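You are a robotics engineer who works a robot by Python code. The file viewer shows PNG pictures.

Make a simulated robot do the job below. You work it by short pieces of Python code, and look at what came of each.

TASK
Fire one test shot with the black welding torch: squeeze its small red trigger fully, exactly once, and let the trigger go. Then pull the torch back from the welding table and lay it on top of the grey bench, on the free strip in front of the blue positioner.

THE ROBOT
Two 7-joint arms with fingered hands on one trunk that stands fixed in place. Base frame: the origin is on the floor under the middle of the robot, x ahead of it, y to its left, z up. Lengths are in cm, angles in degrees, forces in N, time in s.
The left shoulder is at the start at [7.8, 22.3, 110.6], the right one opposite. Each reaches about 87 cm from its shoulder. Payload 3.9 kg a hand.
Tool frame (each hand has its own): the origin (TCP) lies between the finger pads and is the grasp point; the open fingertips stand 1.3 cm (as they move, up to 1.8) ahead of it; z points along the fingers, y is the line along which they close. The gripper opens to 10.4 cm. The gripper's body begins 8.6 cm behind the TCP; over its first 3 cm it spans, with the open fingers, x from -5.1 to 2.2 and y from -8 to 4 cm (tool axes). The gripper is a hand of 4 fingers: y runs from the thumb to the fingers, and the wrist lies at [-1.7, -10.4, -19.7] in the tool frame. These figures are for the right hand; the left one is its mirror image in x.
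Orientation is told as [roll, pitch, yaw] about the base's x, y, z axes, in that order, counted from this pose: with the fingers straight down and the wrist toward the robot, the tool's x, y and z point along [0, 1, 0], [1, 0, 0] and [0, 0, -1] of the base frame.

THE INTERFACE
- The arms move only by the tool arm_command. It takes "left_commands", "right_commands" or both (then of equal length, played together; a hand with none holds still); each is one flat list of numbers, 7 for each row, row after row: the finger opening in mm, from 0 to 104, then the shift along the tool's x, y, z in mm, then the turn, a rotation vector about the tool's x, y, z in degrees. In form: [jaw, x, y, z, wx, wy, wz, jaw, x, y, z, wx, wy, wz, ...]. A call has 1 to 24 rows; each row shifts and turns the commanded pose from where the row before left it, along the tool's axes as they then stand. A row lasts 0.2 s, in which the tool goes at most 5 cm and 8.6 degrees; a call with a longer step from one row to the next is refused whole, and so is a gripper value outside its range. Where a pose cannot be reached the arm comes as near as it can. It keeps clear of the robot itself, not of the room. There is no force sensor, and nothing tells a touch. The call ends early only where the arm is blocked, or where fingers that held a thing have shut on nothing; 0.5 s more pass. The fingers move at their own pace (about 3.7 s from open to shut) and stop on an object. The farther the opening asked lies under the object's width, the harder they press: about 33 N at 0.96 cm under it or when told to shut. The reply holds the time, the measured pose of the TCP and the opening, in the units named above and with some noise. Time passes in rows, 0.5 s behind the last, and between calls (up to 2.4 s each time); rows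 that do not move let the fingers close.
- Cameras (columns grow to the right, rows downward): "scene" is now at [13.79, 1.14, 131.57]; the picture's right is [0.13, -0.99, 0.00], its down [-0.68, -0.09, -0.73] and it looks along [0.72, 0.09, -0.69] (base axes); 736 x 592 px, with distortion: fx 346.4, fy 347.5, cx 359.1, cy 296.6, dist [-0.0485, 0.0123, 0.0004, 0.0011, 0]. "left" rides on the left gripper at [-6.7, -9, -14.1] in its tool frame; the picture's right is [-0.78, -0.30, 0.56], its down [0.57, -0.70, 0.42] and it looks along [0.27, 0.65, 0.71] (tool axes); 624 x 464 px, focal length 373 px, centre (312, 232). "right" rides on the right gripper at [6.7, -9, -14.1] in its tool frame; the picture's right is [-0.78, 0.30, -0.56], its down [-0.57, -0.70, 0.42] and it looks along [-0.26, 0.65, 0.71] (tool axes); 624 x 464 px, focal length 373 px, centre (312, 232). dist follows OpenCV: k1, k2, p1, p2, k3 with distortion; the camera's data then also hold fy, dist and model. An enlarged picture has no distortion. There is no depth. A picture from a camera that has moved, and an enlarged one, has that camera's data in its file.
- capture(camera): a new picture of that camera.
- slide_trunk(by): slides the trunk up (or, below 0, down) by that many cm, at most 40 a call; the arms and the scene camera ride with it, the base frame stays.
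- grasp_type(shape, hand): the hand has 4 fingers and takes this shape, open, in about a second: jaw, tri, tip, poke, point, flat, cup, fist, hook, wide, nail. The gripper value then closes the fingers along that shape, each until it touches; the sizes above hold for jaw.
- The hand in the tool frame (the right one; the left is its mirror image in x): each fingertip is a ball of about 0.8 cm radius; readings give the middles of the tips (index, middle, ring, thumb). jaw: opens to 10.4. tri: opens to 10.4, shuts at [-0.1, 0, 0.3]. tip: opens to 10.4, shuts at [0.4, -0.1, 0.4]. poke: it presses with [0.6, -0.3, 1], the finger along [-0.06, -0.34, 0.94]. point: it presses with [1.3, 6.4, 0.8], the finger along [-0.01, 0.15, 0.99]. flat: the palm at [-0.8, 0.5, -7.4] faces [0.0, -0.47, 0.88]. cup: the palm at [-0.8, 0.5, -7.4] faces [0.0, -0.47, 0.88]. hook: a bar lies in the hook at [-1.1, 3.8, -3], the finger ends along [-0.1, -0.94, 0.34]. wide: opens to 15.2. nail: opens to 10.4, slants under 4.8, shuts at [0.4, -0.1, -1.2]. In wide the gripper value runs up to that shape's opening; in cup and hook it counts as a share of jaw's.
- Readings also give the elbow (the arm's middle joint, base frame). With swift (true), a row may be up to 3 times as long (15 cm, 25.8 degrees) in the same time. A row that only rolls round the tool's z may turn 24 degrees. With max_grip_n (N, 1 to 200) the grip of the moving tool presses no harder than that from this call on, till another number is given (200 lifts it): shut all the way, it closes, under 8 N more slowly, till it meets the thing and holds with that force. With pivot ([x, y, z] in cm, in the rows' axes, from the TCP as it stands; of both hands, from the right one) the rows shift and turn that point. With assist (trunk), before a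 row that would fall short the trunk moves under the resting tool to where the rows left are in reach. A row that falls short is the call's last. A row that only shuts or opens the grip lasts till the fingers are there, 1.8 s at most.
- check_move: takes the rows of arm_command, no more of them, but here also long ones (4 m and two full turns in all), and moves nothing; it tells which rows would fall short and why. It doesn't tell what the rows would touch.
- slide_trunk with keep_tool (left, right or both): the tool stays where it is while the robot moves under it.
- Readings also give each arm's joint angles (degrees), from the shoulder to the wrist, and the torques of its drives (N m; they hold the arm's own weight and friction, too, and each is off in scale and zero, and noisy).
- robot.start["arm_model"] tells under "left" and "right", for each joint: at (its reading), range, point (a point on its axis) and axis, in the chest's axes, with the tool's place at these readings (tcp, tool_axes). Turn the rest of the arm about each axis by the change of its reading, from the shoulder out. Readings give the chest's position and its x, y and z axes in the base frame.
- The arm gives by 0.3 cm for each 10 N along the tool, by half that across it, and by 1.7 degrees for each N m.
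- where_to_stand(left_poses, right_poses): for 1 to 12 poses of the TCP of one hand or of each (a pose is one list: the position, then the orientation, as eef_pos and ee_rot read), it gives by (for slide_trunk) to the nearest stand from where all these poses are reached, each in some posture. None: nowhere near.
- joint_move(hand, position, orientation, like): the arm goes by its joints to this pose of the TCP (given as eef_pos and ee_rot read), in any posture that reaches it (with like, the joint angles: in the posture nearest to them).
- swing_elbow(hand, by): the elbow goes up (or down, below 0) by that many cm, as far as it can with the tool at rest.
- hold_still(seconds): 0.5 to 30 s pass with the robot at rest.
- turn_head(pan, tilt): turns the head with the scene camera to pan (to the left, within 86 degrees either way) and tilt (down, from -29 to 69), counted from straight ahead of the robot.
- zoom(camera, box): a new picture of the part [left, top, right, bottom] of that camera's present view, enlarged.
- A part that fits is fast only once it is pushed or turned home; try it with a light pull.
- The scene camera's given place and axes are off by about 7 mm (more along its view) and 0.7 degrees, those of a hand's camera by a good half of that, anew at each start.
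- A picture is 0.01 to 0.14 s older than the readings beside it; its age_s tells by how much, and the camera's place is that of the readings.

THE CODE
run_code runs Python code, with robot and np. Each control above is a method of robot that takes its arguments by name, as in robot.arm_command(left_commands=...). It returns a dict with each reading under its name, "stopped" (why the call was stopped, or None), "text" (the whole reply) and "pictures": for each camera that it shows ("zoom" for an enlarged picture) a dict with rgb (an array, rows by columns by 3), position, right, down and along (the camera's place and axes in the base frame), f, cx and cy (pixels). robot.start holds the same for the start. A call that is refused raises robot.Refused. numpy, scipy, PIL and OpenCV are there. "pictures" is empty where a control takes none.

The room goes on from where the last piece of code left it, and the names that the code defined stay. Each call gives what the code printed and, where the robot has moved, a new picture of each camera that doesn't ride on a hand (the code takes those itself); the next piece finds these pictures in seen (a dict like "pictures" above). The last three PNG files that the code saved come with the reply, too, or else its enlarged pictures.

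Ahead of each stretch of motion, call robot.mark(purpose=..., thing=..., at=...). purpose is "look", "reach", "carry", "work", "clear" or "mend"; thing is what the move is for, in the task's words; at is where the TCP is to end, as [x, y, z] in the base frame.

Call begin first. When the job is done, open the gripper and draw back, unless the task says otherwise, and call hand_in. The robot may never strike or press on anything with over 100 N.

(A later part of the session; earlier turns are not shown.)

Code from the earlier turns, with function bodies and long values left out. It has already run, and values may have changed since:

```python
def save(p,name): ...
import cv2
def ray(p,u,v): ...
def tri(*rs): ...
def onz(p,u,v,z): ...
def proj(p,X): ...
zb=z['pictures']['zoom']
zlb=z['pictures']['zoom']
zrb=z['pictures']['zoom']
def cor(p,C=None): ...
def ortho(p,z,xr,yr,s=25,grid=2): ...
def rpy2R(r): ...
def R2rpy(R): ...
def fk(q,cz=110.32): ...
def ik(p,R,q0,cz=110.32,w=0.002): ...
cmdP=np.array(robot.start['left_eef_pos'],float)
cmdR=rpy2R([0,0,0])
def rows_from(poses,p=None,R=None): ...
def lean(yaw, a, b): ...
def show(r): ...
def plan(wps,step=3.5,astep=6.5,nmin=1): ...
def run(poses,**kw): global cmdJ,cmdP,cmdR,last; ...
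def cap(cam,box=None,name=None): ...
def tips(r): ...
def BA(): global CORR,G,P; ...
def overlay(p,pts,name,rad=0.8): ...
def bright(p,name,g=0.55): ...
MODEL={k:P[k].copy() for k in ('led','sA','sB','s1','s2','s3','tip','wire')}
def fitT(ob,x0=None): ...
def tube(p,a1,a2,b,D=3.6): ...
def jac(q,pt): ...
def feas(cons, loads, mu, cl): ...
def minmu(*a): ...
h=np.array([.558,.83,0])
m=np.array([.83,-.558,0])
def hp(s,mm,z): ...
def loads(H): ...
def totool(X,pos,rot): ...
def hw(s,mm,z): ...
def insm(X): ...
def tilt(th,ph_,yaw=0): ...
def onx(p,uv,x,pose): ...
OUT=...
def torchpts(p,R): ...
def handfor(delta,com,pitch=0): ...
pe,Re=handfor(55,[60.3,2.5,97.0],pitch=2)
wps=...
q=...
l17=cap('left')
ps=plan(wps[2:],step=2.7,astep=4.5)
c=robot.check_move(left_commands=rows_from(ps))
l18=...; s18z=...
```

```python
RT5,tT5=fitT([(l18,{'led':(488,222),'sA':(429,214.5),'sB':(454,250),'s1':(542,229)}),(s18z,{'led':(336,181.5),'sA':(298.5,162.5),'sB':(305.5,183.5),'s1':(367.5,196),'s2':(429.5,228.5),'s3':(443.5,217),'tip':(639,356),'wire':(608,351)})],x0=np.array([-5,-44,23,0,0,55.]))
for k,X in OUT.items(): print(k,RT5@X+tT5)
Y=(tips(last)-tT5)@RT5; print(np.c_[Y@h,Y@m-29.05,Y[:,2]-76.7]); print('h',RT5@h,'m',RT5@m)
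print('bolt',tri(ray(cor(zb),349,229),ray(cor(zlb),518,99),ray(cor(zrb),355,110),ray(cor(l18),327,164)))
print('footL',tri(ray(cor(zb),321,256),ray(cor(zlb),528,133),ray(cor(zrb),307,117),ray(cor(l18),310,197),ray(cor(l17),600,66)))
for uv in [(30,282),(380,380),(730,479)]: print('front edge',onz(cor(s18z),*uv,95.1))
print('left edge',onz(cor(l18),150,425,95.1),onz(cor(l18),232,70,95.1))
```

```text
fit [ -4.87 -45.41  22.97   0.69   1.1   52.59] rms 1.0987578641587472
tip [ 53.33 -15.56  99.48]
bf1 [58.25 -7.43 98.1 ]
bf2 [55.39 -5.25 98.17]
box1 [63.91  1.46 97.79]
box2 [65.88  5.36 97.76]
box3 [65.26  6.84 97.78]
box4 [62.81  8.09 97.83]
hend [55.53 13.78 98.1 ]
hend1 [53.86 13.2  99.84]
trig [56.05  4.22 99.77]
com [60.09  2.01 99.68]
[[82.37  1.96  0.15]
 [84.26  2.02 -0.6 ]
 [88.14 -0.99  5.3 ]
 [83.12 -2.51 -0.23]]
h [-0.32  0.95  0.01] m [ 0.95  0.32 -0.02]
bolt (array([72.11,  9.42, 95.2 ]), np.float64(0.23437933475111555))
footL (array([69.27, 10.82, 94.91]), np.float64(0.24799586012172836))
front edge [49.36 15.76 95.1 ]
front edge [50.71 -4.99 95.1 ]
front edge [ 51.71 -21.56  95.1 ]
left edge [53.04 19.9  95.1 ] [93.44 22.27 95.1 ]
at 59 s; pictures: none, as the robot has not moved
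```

```python
run(plan([(0,cmdP+[0.4,0,-2.9],cmdR)],step=0.9))
l19=cap('left'); bright(l19,'l19.png',0.7); s19z=cap('scene',[380,210,680,420]); bright(s19z,'s19z.png',0.8)
```

```text
{'stopped': None, 'time_s': 60.5, 'left_eef_pos': [57.35, 8.67, 97.25], 'left_ee_rot': [-18.0, -0.9, 20.1], 'left_gripper_width': 2.39, 'left_fingertips': [[-0.88, 2.17, 0.38], [1.15, 2.25, 0.49], [2.99, -0.45, -6.46], [0.01, -2.29, 0.31]], 'left_joint angles': [55.0, 58.1, -48.5, 127.5, 43.2, -88.3, 98.2], 'left_joint torques': [14.76, 7.13, 9.97, 2.24, -4.22, 1.17, 0.35], 'left_elbow': [29.02, 41.79, 104.91], 'chest position': [0.06, 0.07, 110.31]}
cmd [57.43  8.85 97.13] [-18.09  -1.06  20.22] 6
at 61 s; pictures: scene, l19.png, s19z.png
```

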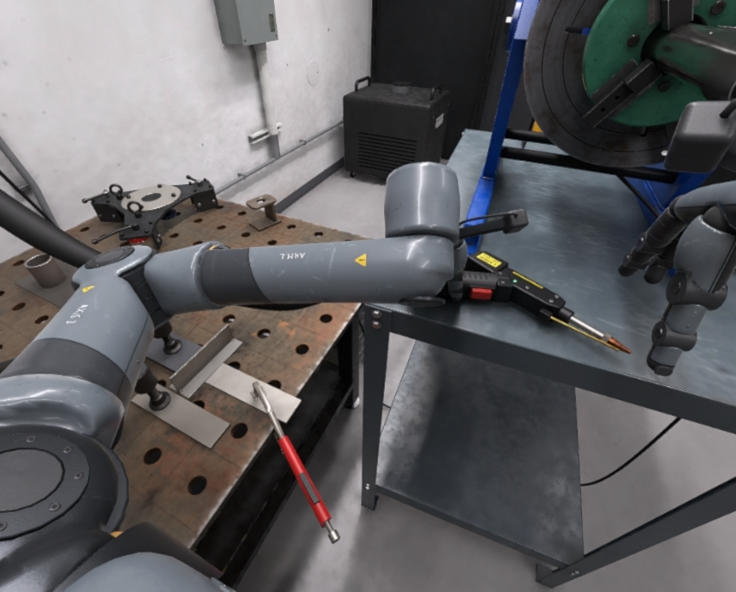

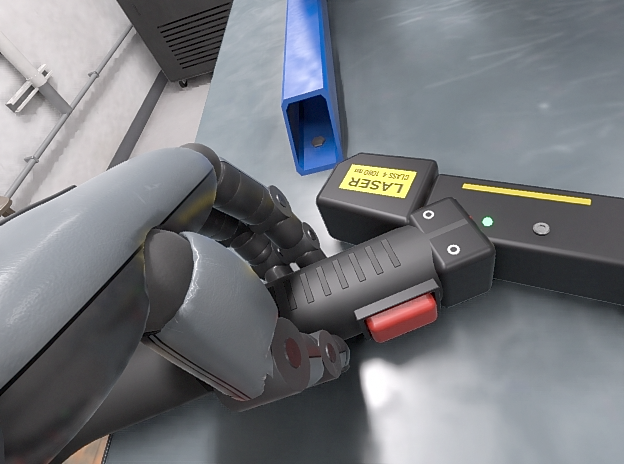

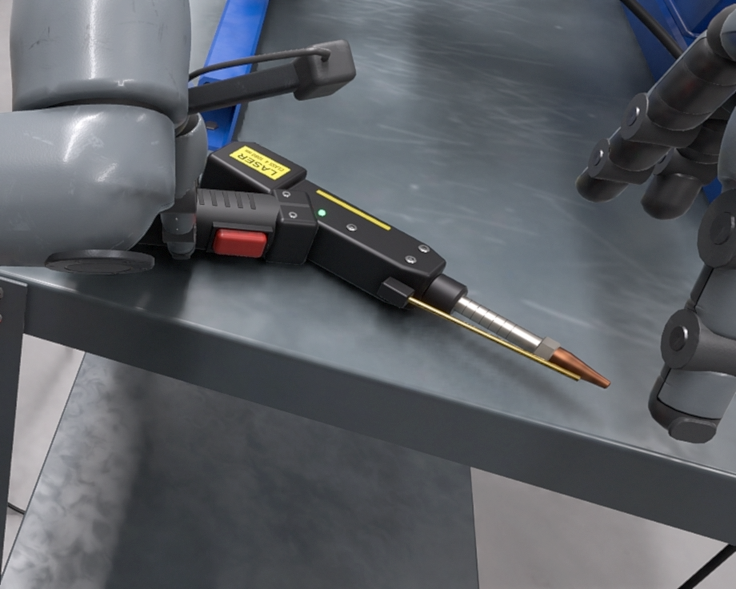

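```python
p=cmdP+[0,0,-0.35]
run([(0,p,cmdR)])
robot.mark(purpose='clear',thing='black welding torch',at=[50,22,112])
run([(54,cmdP,cmdR)])
l20=cap('left'); bright(l20,'l20.png',0.7); s20z=cap('scene',[380,210,680,420]); bright(s20z,'s20z.png',0.8)
```

```text
{'stopped': None, 'time_s': 61.3, 'left_eef_pos': [57.39, 8.82, 96.97], 'left_ee_rot': [-18.0, -1.1, 20.3], 'left_gripper_width': 2.4, 'left_fingertips': [[-0.88, 2.17, 0.38], [1.15, 2.25, 0.49], [2.99, -0.45, -6.46], [0.01, -2.29, 0.31]], 'left_joint angles': [54.8, 58.0, -48.8, 127.4, 42.5, -88.0, 98.2], 'left_joint torques': [13.32, 5.3, 8.36, 2.08, -3.31, 0.96, 0.35], 'left_elbow': [28.79, 41.99, 104.69], 'chest position': [0.02, 0.04, 110.23]}
cmd [57.43  8.85 96.78] [-18.09  -1.06  20.22] 1
{'stopped': None, 'time_s': 63.0, 'left_eef_pos': [57.24, 8.66, 97.07], 'left_ee_rot': [-17.9, -1.2, 20.2], 'left_gripper_width': 5.42, 'left_fingertips': [[-1.0, 3.46, 0.41], [1.09, 3.48, 0.41], [2.98, -0.71, -5.04], [-0.03, -3.6, 0.34]], 'left_joint angles': [54.9, 57.9, -48.9, 127.5, 42.3, -88.3, 98.3], 'left_joint torques': [10.71, 5.85, 5.2, 0.3, -1.57, 0.13, -0.03], 'left_elbow': [28.5, 42.11, 104.99], 'chest position': [-0.07, -0.02, 110.3]}
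cmd [57.43  8.85 96.78] [-18.09  -1.06  20.22] 1
at 63 s; pictures: scene, l20.png, s20z.png
```

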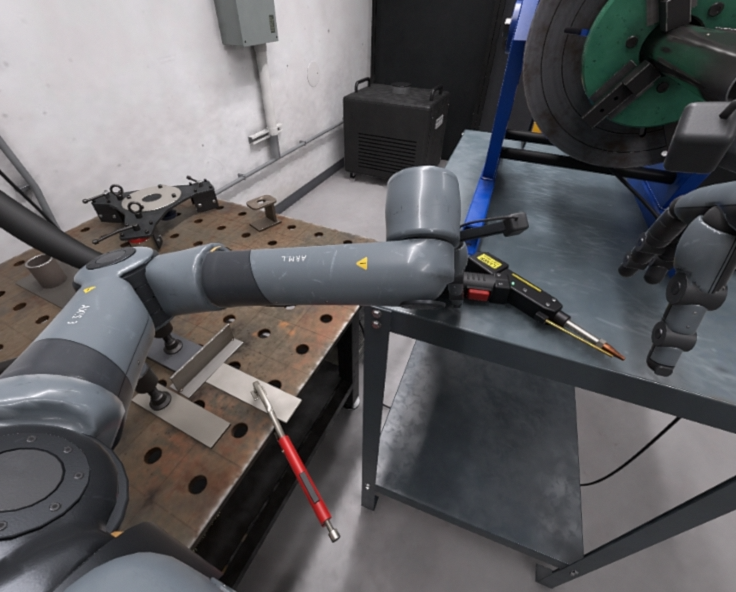

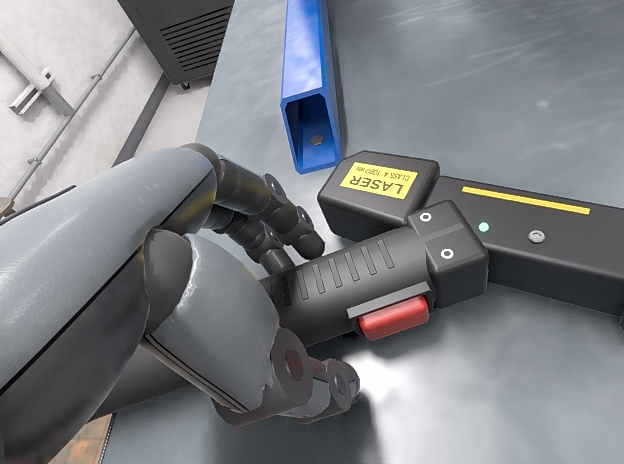

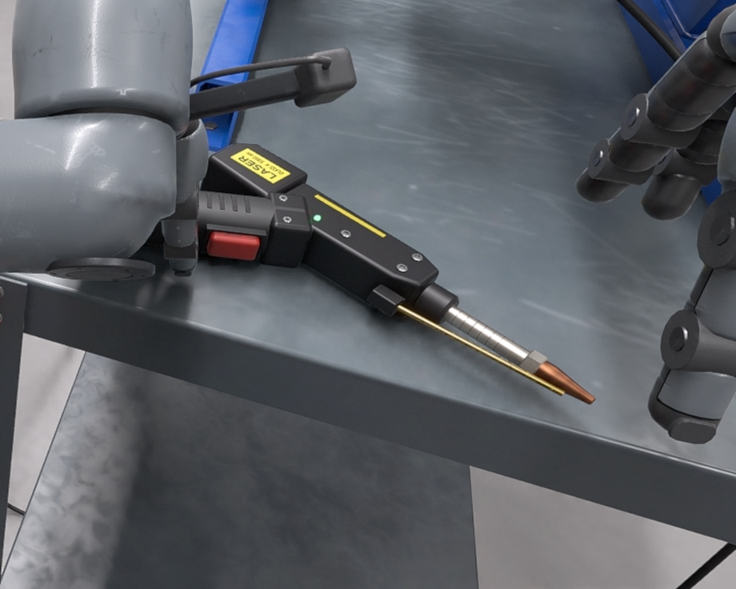

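```python
RT6,tT6=fitT([(l20,{'led':(484,227),'sA':(426,216.5),'sB':(447,253.5),'s1':(536.5,236)}),(s20z,{'led':(317,218),'sA':(283,198),'sB':(287,219.5),'s1':(346,233.5),'s2':(402.5,267.5),'s3':(418,257),'tip':(592,401),'wire':(561,392)})],x0=np.array([-5,-44,20,0,0,50.]))
for k,X in OUT.items(): print(k,RT6@X+tT6)
Y=(tips(last)-tT6)@RT6; print(np.c_[Y@h,Y@m-29.05,Y[:,2]-76.7]); print('h',RT6@h,'m',RT6@m)
```

```text
fit [ -4.55 -45.22  19.74  -0.71   0.35  48.47] rms 1.3593678831557934
tip [ 52.58 -14.85  96.33]
bf1 [58.1  -7.12 94.93]
bf2 [55.41 -4.73 94.9 ]
box1 [64.39  1.34 94.62]
box2 [66.64  5.09 94.57]
box3 [66.12  6.61 94.55]
box4 [63.77  8.03 94.53]
hend [56.91 14.23 94.55]
hend1 [55.17 13.8  96.25]
trig [56.71  4.69 96.38]
com [60.58  2.19 96.41]
[[82.28  2.47  0.74]
 [84.28  2.31  0.12]
 [87.25 -2.32  4.66]
 [82.54 -4.65  0.34]]
h [-0.25  0.97 -0.01] m [ 0.97  0.25 -0.  ]
at 63 s; pictures: none, as the robot has not moved
```

```python
robot.mark(purpose='clear',thing='black welding torch',at=[50,22,113])
ps=plan([(56,cmdP+[0.8,0.4,2.0],cmdR),(62,cmdP+[0.6,1.2,5.5],cmdR),(104,[50,22,113],rpy2R([-10,0,2]))],step=2.6)
c=robot.check_move(left_commands=rows_from(ps)); print(c['text'])
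if 'every row is in reach' in c['text']:
    run(ps); l21=cap('left'); bright(l21,'l21.png',0.8); s21z=cap('scene',[350,200,680,420]); bright(s21z,'s21z.png',0.8)
```

```text
every row is in reach
left fingertips at the last pose, as now bent (base frame): [[53.6, 21.0, 112.8], [53.5, 23.1, 112.4], [49.2, 25.7, 117.4], [46.4, 21.8, 112.7]]
{'stopped': None, 'time_s': 66.6, 'left_eef_pos': [49.95, 21.96, 113.07], 'left_ee_rot': [-10.0, -0.1, 2.3], 'left_gripper_width': 10.28, 'left_fingertips': [[-1.19, 5.54, 0.38], [1.1, 5.99, 0.4], [3.0, -0.67, -5.33], [0.06, -6.0, 0.14]], 'left_joint angles': [47.9, 81.7, -8.5, 130.1, 85.1, -92.3, 62.3], 'left_joint torques': [9.11, 9.23, 5.36, -3.36, -1.86, 0.6, -0.06], 'left_elbow': [20.23, 48.73, 112.46], 'chest position': [0.0, -0.06, 110.45]}
cmd [ 50.  22. 113.] [-10.   0.   2.] 12
at 67 s; pictures: scene, l21.png, s21z.png
```

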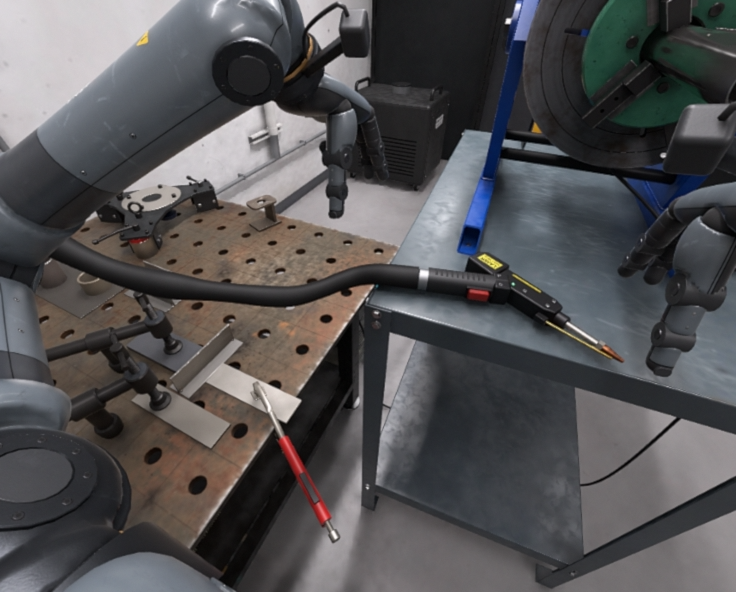

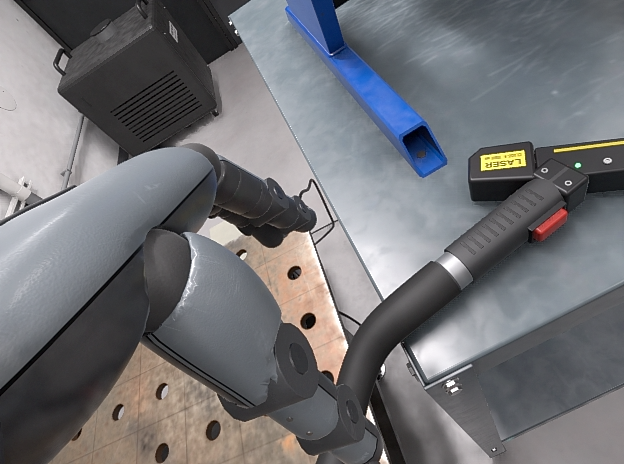

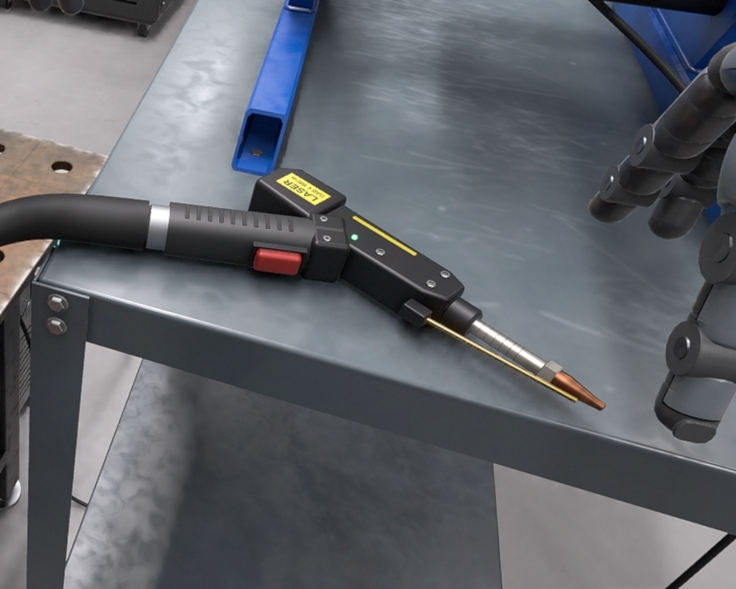

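```python
RT7,tT7=fitT([(l21,{'led':(577.5,165.5),'sA':(545.5,170),'sB':(568.5,183),'s1':(607.5,160.5)}),(s21z,{'led':(354.5,237),'sA':(323.5,218.5),'sB':(327,238.5),'s1':(380,252),'s2':(431,283.5),'s3':(445.5,274.5),'tip':(603,407),'wire':(575,399)})],x0=np.array([-5,-44,20,0,0,50.]))
for k in ('tip','box2','hend','com'): print(k,RT7@OUT[k]+tT7)
a=cap('scene',[410,240,640,380]); robot.hold_still(seconds=4); b=cap('scene',[410,240,640,380],'b.png')
ga,gb=[cv2.cvtColor(np.asarray(p['rgb']).astype(np.uint8),cv2.COLOR_RGB2GRAY) for p in (a,b)]
p0=np.array([proj(cor(a),RT7@MODEL[k]+tT7) for k in ('led','sA','s3','tip')],np.float32)
p1,_,_=cv2.calcOpticalFlowPyrLK(ga,gb,p0,None); print('drift px',p1-p0,'px per cm',a['f']/60)
cap('scene',[0,170,400,560],'a.png')
```

```text
fit [ -4.8  -45.21  19.73   0.88   0.62  48.99] rms 0.649035334242458
tip [ 52.46 -14.9   96.11]
box2 [66.32  5.2  94.58]
hend [56.51 14.25 94.92]
com [60.31  2.21 96.45]
drift px [[ 0.01  0.03]
 [ 0.02  0.  ]
 [ 0.03  0.01]
 [ 0.02 -0.01]] px per cm 17.88
at 71 s; pictures: scene, b.png, a.png
```

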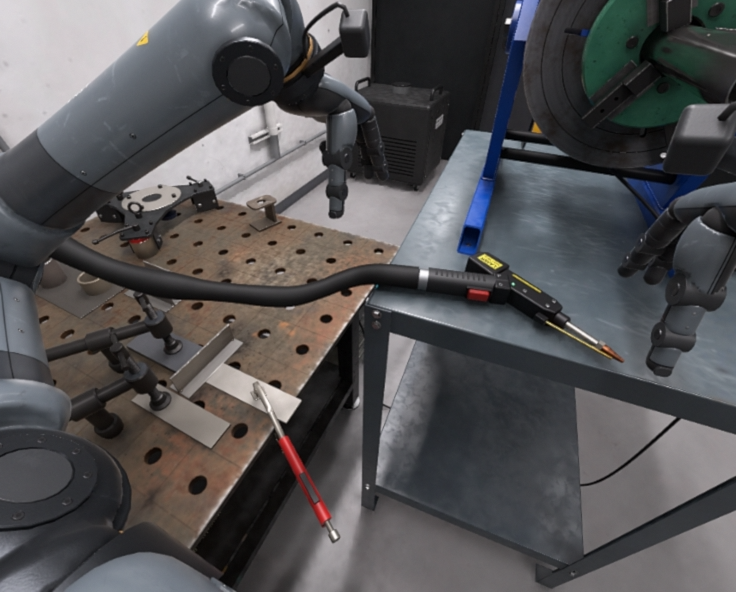

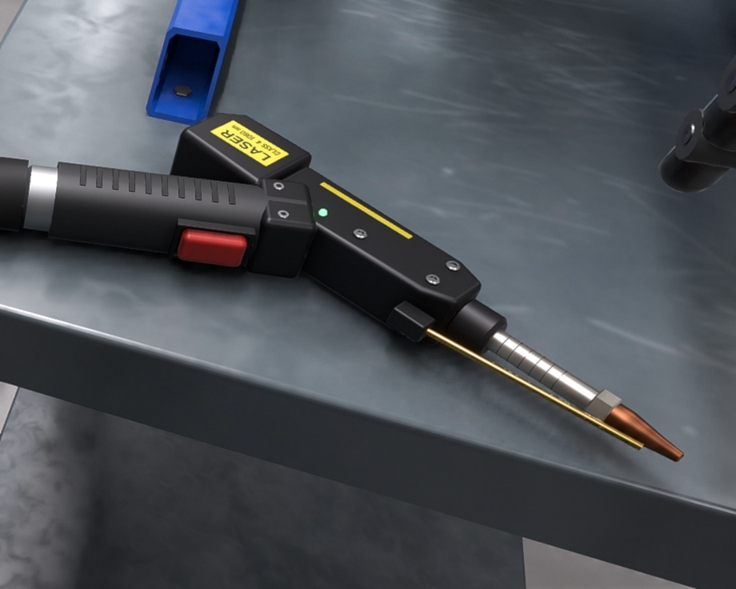

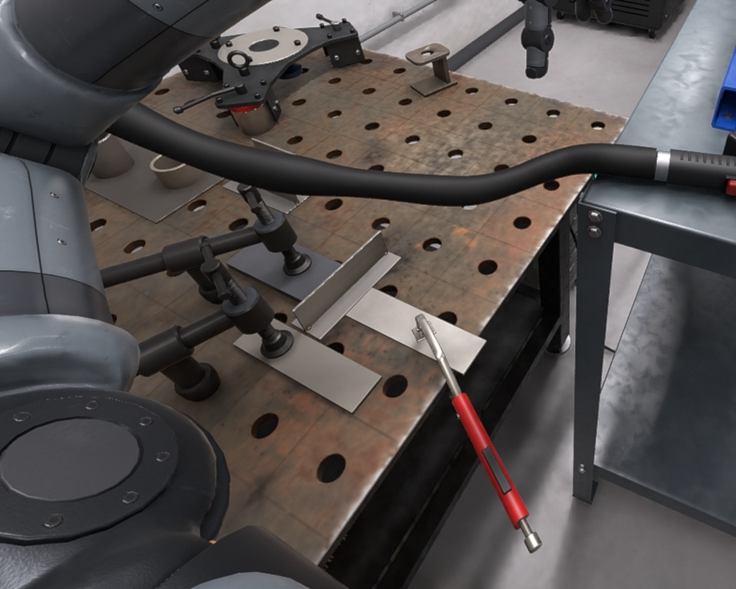

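Request:
hand_in()

```text
Handed in.
```

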